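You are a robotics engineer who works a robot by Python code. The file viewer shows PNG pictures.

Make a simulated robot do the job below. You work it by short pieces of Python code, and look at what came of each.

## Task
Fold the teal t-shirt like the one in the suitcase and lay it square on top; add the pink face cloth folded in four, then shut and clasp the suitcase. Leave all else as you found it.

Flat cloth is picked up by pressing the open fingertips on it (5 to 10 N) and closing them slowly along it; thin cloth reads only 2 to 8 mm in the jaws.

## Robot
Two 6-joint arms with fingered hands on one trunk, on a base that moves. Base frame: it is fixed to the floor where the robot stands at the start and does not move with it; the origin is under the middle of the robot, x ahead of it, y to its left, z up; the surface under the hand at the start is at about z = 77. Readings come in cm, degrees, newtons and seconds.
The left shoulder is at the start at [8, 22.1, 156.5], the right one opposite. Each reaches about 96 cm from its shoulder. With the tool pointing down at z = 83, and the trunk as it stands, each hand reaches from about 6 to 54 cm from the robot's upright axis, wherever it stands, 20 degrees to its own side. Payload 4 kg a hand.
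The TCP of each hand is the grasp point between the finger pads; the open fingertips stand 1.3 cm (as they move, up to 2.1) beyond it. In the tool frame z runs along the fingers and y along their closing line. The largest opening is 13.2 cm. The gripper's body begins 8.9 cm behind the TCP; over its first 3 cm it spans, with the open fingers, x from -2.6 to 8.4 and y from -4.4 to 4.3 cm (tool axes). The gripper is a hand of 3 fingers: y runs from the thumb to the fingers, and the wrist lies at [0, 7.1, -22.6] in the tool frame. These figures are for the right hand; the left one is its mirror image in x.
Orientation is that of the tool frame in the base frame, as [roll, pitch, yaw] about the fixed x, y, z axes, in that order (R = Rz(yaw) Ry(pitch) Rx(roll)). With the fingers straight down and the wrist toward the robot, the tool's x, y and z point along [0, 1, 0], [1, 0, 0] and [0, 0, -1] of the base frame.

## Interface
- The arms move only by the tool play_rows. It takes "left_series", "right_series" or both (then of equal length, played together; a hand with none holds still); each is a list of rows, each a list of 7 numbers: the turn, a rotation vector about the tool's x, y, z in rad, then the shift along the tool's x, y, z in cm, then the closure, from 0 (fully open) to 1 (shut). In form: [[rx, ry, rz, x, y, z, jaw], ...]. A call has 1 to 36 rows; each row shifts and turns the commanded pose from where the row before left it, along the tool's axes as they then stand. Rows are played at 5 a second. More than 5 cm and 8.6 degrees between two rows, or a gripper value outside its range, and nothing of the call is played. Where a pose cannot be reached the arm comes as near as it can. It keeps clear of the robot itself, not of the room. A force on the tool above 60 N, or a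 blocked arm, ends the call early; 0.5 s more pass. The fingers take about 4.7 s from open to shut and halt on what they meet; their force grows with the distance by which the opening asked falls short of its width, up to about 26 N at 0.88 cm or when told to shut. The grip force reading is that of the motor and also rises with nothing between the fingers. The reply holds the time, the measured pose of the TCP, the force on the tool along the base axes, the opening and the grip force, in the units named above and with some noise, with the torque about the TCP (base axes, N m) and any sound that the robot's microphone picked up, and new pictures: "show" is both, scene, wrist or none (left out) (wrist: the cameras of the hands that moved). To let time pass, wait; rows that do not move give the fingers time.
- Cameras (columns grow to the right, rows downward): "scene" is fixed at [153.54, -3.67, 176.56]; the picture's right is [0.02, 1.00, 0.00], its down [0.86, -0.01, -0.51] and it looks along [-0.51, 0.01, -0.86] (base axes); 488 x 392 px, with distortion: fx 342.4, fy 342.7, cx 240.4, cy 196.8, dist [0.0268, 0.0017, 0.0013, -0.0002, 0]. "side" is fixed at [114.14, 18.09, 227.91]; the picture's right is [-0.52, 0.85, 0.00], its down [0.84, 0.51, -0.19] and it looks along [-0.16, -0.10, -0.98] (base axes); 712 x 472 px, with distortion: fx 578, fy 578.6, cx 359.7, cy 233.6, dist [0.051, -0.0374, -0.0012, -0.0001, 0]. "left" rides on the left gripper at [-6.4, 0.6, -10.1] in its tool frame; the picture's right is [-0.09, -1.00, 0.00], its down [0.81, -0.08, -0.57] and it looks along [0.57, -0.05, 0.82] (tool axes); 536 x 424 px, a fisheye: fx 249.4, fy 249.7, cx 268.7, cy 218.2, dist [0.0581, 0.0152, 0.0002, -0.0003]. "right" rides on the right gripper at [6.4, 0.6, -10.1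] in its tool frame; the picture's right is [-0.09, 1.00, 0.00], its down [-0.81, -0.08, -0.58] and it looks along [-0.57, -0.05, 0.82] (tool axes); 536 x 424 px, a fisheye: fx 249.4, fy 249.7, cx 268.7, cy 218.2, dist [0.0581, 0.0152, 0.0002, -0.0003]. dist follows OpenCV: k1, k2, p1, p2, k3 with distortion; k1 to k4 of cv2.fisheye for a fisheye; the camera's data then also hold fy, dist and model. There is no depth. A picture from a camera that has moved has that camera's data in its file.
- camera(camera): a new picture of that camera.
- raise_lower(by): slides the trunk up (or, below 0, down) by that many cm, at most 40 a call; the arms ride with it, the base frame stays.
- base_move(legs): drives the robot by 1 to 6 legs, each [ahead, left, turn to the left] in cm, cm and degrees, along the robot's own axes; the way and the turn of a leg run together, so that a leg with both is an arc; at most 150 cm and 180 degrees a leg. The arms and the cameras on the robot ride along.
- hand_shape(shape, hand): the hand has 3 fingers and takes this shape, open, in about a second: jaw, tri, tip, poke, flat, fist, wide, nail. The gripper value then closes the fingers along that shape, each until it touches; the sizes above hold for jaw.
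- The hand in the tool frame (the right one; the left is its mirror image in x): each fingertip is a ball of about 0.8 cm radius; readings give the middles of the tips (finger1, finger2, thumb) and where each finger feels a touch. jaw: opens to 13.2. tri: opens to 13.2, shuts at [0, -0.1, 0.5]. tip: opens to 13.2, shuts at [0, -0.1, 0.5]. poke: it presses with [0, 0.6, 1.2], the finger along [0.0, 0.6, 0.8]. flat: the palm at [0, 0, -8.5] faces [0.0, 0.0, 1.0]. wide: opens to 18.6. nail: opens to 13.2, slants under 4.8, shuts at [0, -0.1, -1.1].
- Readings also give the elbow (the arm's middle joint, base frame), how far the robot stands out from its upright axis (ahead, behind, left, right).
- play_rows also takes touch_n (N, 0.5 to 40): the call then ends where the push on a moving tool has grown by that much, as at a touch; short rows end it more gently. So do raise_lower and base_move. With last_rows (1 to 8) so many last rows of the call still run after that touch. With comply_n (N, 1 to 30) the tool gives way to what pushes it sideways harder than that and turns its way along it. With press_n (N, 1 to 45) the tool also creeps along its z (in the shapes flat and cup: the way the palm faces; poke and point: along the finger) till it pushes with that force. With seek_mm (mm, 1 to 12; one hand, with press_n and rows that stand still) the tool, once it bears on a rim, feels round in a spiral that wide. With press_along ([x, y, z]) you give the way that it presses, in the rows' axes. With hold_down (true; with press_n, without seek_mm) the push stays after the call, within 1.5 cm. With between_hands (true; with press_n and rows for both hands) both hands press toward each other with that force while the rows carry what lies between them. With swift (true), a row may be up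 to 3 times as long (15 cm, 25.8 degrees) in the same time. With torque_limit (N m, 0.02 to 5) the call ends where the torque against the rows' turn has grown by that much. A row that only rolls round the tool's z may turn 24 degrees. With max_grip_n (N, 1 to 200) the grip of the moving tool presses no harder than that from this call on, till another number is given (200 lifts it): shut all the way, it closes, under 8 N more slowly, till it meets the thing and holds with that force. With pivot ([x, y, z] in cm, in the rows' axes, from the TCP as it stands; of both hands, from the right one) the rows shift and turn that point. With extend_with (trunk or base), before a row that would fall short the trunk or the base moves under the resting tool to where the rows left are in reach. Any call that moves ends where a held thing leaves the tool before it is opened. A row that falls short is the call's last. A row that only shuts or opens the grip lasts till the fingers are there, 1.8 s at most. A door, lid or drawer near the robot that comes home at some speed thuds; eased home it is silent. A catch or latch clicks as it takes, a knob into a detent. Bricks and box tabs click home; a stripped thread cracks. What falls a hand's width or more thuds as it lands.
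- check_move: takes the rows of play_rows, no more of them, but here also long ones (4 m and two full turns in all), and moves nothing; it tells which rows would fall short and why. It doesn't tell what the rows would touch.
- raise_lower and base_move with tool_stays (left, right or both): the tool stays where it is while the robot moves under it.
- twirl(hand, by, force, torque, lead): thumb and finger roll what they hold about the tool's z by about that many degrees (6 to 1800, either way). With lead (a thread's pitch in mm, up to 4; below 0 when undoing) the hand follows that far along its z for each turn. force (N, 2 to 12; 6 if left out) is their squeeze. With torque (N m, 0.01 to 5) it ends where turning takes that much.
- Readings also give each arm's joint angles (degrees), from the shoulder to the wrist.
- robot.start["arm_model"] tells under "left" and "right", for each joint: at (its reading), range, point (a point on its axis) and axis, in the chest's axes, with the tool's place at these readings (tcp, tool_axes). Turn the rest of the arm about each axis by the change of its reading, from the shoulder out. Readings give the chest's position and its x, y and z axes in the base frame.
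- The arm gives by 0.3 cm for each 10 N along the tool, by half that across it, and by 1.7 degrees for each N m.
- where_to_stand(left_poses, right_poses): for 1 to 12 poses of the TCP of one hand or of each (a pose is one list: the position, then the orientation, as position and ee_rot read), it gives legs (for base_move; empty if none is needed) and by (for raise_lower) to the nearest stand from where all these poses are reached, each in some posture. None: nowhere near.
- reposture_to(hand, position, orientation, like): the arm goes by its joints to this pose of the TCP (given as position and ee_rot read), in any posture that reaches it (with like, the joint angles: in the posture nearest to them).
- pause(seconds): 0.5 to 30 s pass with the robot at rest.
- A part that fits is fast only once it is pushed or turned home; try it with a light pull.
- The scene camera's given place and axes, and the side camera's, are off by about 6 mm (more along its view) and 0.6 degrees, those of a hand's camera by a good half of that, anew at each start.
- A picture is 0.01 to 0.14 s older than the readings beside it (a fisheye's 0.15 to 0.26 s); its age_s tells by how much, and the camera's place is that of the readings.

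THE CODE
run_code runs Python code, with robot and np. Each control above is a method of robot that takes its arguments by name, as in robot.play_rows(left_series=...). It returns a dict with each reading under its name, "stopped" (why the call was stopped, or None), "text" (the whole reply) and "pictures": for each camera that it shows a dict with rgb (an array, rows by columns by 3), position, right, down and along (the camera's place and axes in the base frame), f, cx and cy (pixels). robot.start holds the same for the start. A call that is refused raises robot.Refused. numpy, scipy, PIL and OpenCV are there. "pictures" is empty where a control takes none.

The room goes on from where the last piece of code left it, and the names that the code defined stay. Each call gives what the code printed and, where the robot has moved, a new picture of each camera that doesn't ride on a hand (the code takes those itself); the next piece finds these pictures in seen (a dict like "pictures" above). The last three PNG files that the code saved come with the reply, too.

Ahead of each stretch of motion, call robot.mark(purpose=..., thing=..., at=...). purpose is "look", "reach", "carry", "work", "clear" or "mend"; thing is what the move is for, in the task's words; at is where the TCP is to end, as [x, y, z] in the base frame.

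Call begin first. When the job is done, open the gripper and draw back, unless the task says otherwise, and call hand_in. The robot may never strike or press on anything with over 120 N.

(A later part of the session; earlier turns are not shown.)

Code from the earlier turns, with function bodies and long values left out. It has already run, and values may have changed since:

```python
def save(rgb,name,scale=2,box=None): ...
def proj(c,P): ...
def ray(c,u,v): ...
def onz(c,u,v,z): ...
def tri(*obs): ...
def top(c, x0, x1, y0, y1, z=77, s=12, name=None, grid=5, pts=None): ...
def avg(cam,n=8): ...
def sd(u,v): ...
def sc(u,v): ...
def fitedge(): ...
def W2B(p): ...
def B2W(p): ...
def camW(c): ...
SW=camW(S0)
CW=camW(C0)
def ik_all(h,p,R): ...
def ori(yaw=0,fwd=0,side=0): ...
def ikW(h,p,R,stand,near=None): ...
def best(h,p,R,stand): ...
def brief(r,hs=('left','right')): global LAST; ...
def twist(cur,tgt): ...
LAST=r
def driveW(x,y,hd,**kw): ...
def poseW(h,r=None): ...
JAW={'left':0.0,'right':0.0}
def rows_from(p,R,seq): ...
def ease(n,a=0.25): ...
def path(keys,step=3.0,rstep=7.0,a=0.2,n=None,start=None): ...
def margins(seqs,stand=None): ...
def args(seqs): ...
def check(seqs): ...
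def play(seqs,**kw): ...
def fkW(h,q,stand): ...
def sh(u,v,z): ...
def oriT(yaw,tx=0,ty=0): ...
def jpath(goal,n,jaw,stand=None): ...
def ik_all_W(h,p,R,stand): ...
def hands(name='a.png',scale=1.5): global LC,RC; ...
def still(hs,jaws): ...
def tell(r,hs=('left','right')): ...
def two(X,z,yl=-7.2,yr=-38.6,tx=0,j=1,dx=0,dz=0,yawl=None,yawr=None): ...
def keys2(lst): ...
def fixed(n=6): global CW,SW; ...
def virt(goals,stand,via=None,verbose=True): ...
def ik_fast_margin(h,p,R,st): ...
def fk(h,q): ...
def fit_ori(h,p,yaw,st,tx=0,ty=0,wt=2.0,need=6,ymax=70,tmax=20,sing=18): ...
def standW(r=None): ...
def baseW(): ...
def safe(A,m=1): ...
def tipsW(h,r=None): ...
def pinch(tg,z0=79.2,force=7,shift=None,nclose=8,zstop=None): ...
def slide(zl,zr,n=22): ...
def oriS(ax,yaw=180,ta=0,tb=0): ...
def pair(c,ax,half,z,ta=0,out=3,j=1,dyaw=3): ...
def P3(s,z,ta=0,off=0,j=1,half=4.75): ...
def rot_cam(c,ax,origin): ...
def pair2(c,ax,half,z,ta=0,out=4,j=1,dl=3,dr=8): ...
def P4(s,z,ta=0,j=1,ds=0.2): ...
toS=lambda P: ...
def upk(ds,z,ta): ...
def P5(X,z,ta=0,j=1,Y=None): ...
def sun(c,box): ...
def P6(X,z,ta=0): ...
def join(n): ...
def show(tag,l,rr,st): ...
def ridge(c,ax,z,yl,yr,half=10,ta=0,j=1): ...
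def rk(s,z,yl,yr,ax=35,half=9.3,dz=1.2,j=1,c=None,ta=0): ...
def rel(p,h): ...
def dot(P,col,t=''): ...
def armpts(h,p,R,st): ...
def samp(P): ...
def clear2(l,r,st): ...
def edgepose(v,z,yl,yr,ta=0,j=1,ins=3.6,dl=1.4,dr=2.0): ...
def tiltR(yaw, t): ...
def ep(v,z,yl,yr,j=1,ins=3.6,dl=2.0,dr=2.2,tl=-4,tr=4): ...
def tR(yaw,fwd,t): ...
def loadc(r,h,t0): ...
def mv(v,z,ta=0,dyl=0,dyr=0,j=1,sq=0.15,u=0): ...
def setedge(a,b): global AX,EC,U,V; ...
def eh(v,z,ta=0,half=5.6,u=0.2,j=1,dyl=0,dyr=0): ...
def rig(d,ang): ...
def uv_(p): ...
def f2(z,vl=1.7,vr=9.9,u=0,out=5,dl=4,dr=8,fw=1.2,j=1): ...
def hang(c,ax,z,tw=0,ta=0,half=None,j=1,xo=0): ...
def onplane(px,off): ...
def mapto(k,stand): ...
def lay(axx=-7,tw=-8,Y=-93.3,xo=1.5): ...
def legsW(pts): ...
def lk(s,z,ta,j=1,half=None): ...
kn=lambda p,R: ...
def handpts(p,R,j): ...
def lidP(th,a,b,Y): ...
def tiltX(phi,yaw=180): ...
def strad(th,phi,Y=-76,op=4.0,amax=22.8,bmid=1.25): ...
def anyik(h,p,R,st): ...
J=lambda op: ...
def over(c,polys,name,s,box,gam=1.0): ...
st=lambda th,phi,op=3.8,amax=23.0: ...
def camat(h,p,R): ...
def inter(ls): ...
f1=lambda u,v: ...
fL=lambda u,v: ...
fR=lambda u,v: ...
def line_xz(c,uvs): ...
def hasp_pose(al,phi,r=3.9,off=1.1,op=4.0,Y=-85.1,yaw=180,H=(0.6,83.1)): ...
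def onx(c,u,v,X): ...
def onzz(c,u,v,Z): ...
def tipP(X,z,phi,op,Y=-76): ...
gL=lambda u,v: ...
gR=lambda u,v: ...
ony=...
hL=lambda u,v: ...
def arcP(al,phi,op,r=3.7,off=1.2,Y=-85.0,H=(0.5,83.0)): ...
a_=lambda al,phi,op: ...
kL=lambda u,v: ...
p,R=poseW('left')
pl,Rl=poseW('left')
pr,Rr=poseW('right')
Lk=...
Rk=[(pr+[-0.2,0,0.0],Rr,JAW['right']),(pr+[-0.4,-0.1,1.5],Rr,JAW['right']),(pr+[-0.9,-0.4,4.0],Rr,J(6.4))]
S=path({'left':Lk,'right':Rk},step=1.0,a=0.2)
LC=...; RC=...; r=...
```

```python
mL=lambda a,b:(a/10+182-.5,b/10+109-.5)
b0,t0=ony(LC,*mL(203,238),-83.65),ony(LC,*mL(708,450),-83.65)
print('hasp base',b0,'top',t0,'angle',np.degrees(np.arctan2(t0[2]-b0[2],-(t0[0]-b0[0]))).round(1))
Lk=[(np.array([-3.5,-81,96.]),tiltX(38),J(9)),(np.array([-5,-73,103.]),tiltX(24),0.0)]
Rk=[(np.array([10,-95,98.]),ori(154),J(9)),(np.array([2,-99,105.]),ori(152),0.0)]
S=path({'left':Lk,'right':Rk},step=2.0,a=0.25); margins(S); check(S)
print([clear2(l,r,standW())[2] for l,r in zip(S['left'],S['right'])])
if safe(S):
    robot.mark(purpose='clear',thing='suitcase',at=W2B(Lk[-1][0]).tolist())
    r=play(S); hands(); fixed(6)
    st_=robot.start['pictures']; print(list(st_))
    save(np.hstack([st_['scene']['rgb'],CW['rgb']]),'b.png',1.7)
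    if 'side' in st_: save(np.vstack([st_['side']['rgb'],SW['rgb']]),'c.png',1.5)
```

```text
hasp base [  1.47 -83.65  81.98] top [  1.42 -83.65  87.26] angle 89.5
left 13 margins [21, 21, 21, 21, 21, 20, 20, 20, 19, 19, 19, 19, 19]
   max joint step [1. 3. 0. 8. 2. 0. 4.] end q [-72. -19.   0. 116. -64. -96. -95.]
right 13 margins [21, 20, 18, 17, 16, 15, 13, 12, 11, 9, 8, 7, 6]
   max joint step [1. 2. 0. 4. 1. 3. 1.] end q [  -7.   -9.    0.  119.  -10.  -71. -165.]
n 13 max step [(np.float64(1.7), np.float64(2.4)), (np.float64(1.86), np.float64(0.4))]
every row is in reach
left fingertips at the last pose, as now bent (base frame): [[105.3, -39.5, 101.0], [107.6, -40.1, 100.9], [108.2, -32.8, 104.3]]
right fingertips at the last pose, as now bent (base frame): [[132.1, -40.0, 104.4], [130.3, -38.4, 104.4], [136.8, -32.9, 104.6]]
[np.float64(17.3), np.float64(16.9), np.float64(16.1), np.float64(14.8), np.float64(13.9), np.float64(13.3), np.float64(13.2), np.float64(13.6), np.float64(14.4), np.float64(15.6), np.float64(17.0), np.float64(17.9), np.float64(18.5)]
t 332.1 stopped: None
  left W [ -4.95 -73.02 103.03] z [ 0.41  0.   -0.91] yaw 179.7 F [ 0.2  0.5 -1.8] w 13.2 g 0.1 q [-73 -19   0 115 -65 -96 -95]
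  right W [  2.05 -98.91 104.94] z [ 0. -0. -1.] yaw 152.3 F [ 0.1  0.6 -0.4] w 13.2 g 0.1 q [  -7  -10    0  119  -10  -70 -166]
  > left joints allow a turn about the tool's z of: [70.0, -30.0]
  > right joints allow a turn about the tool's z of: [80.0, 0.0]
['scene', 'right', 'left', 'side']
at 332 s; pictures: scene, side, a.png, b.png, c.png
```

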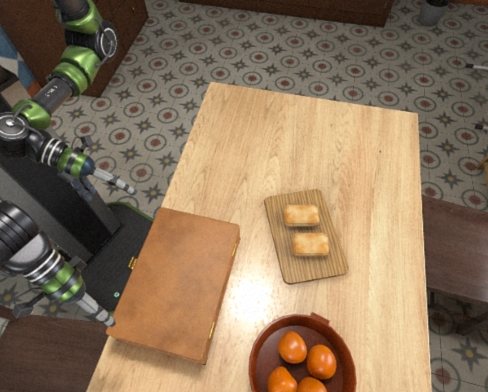

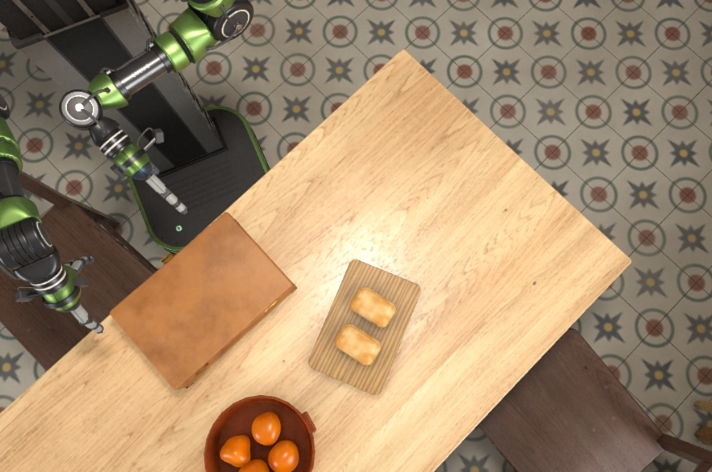

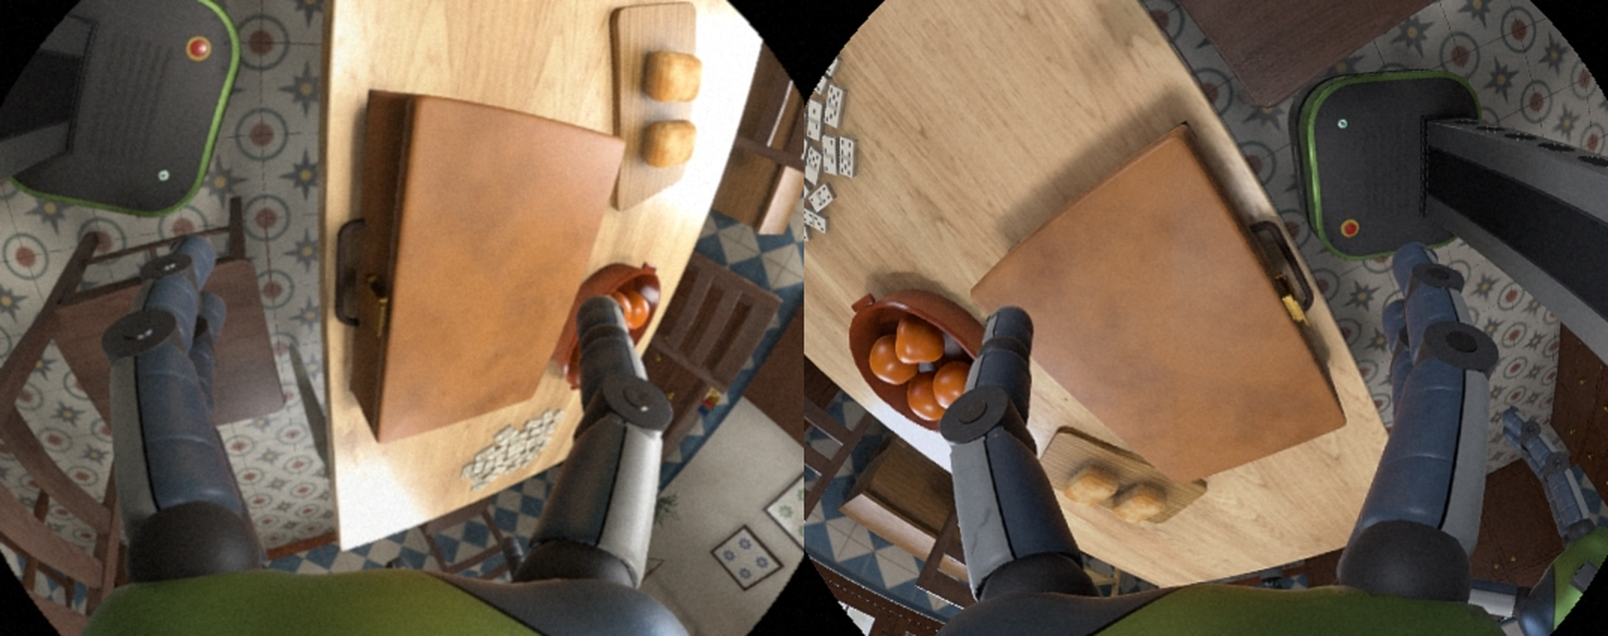

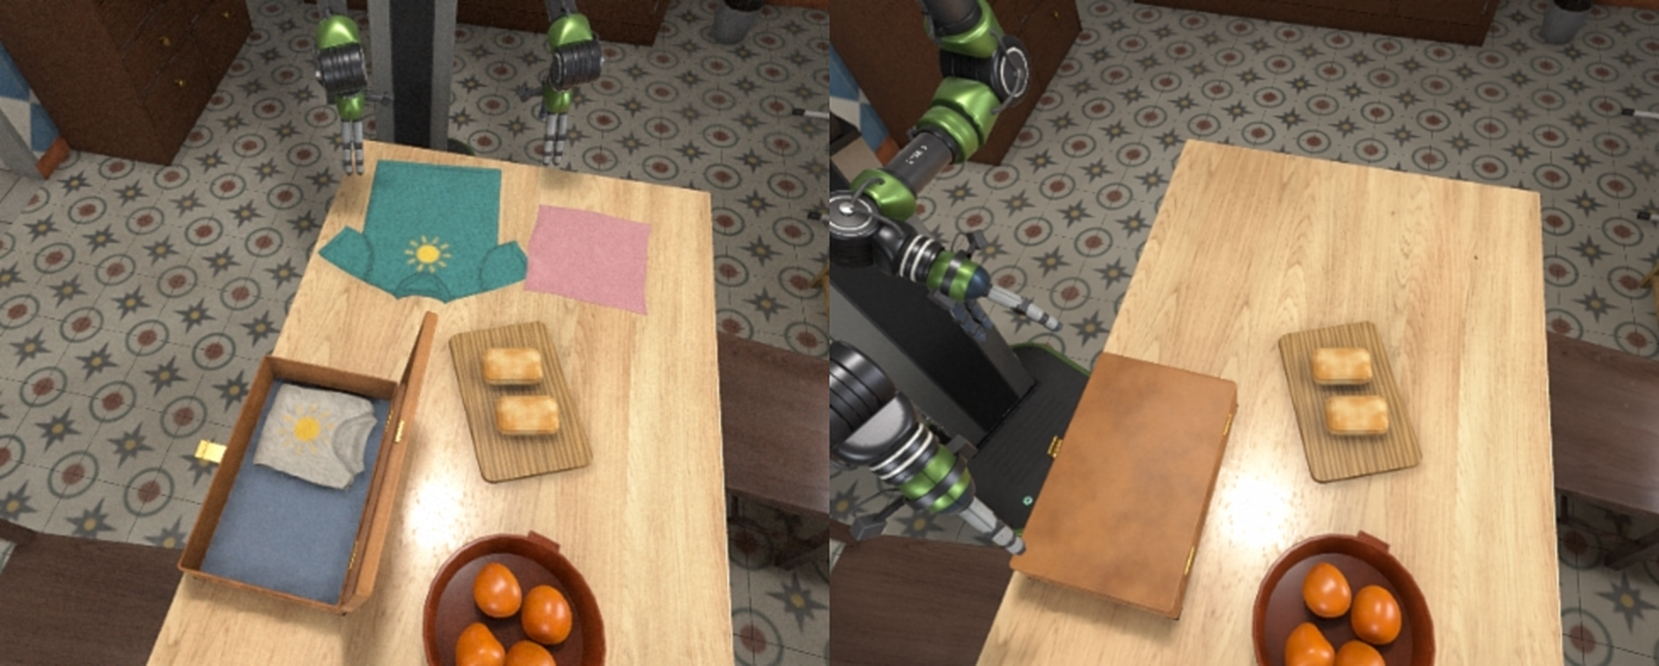

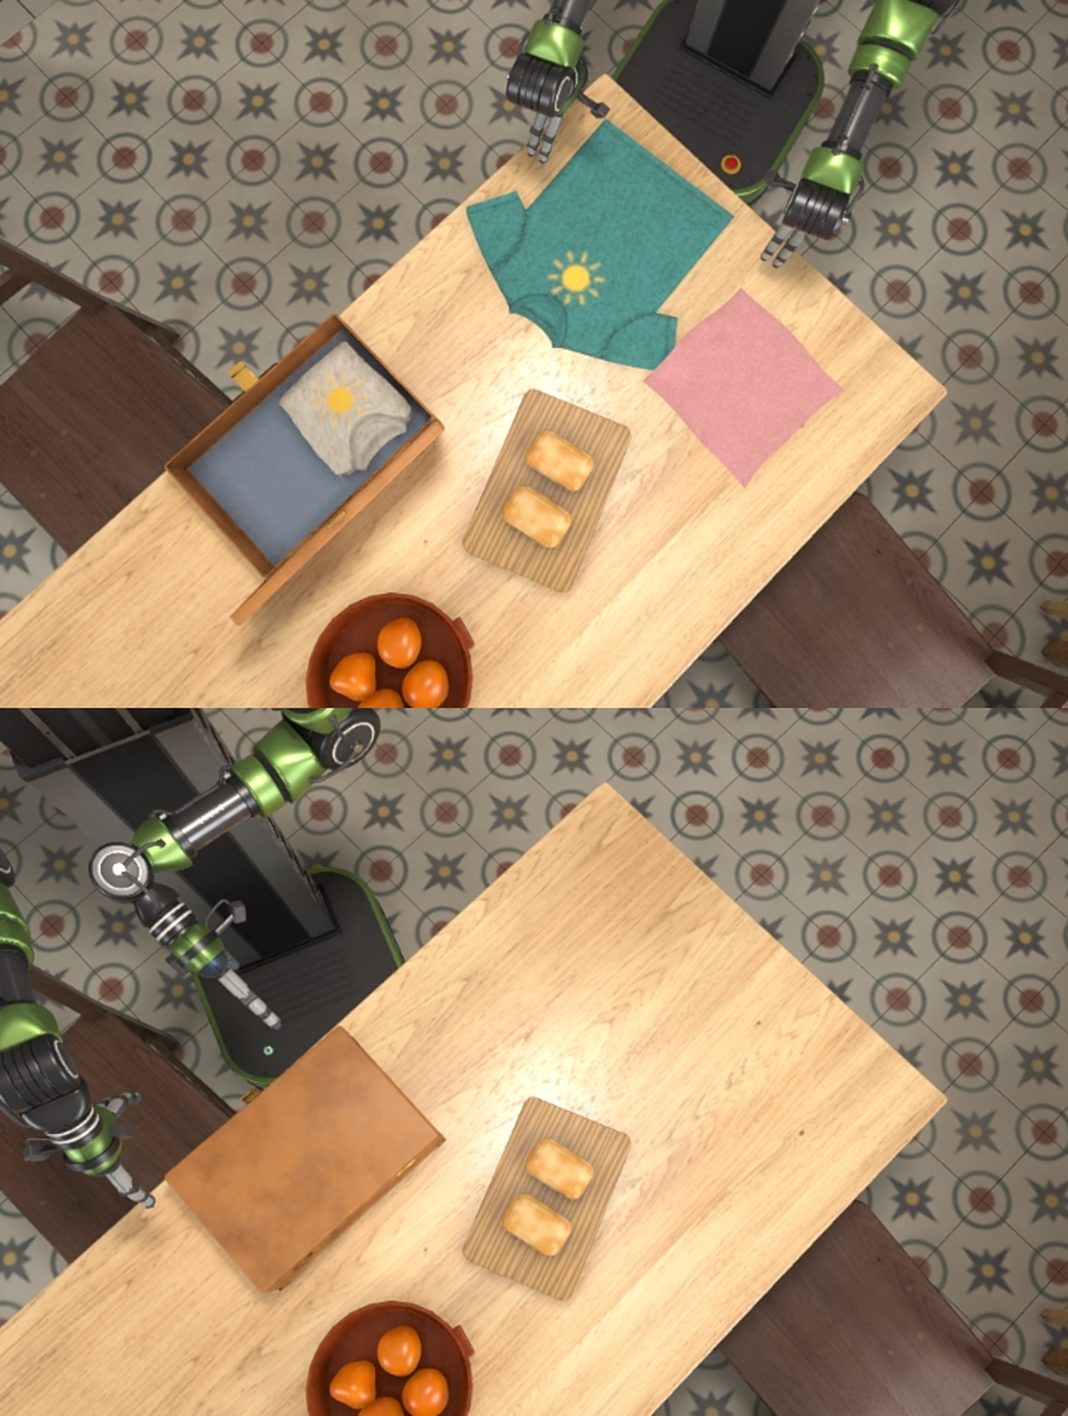

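Request:
hand_in()

```text
Handed in.
```

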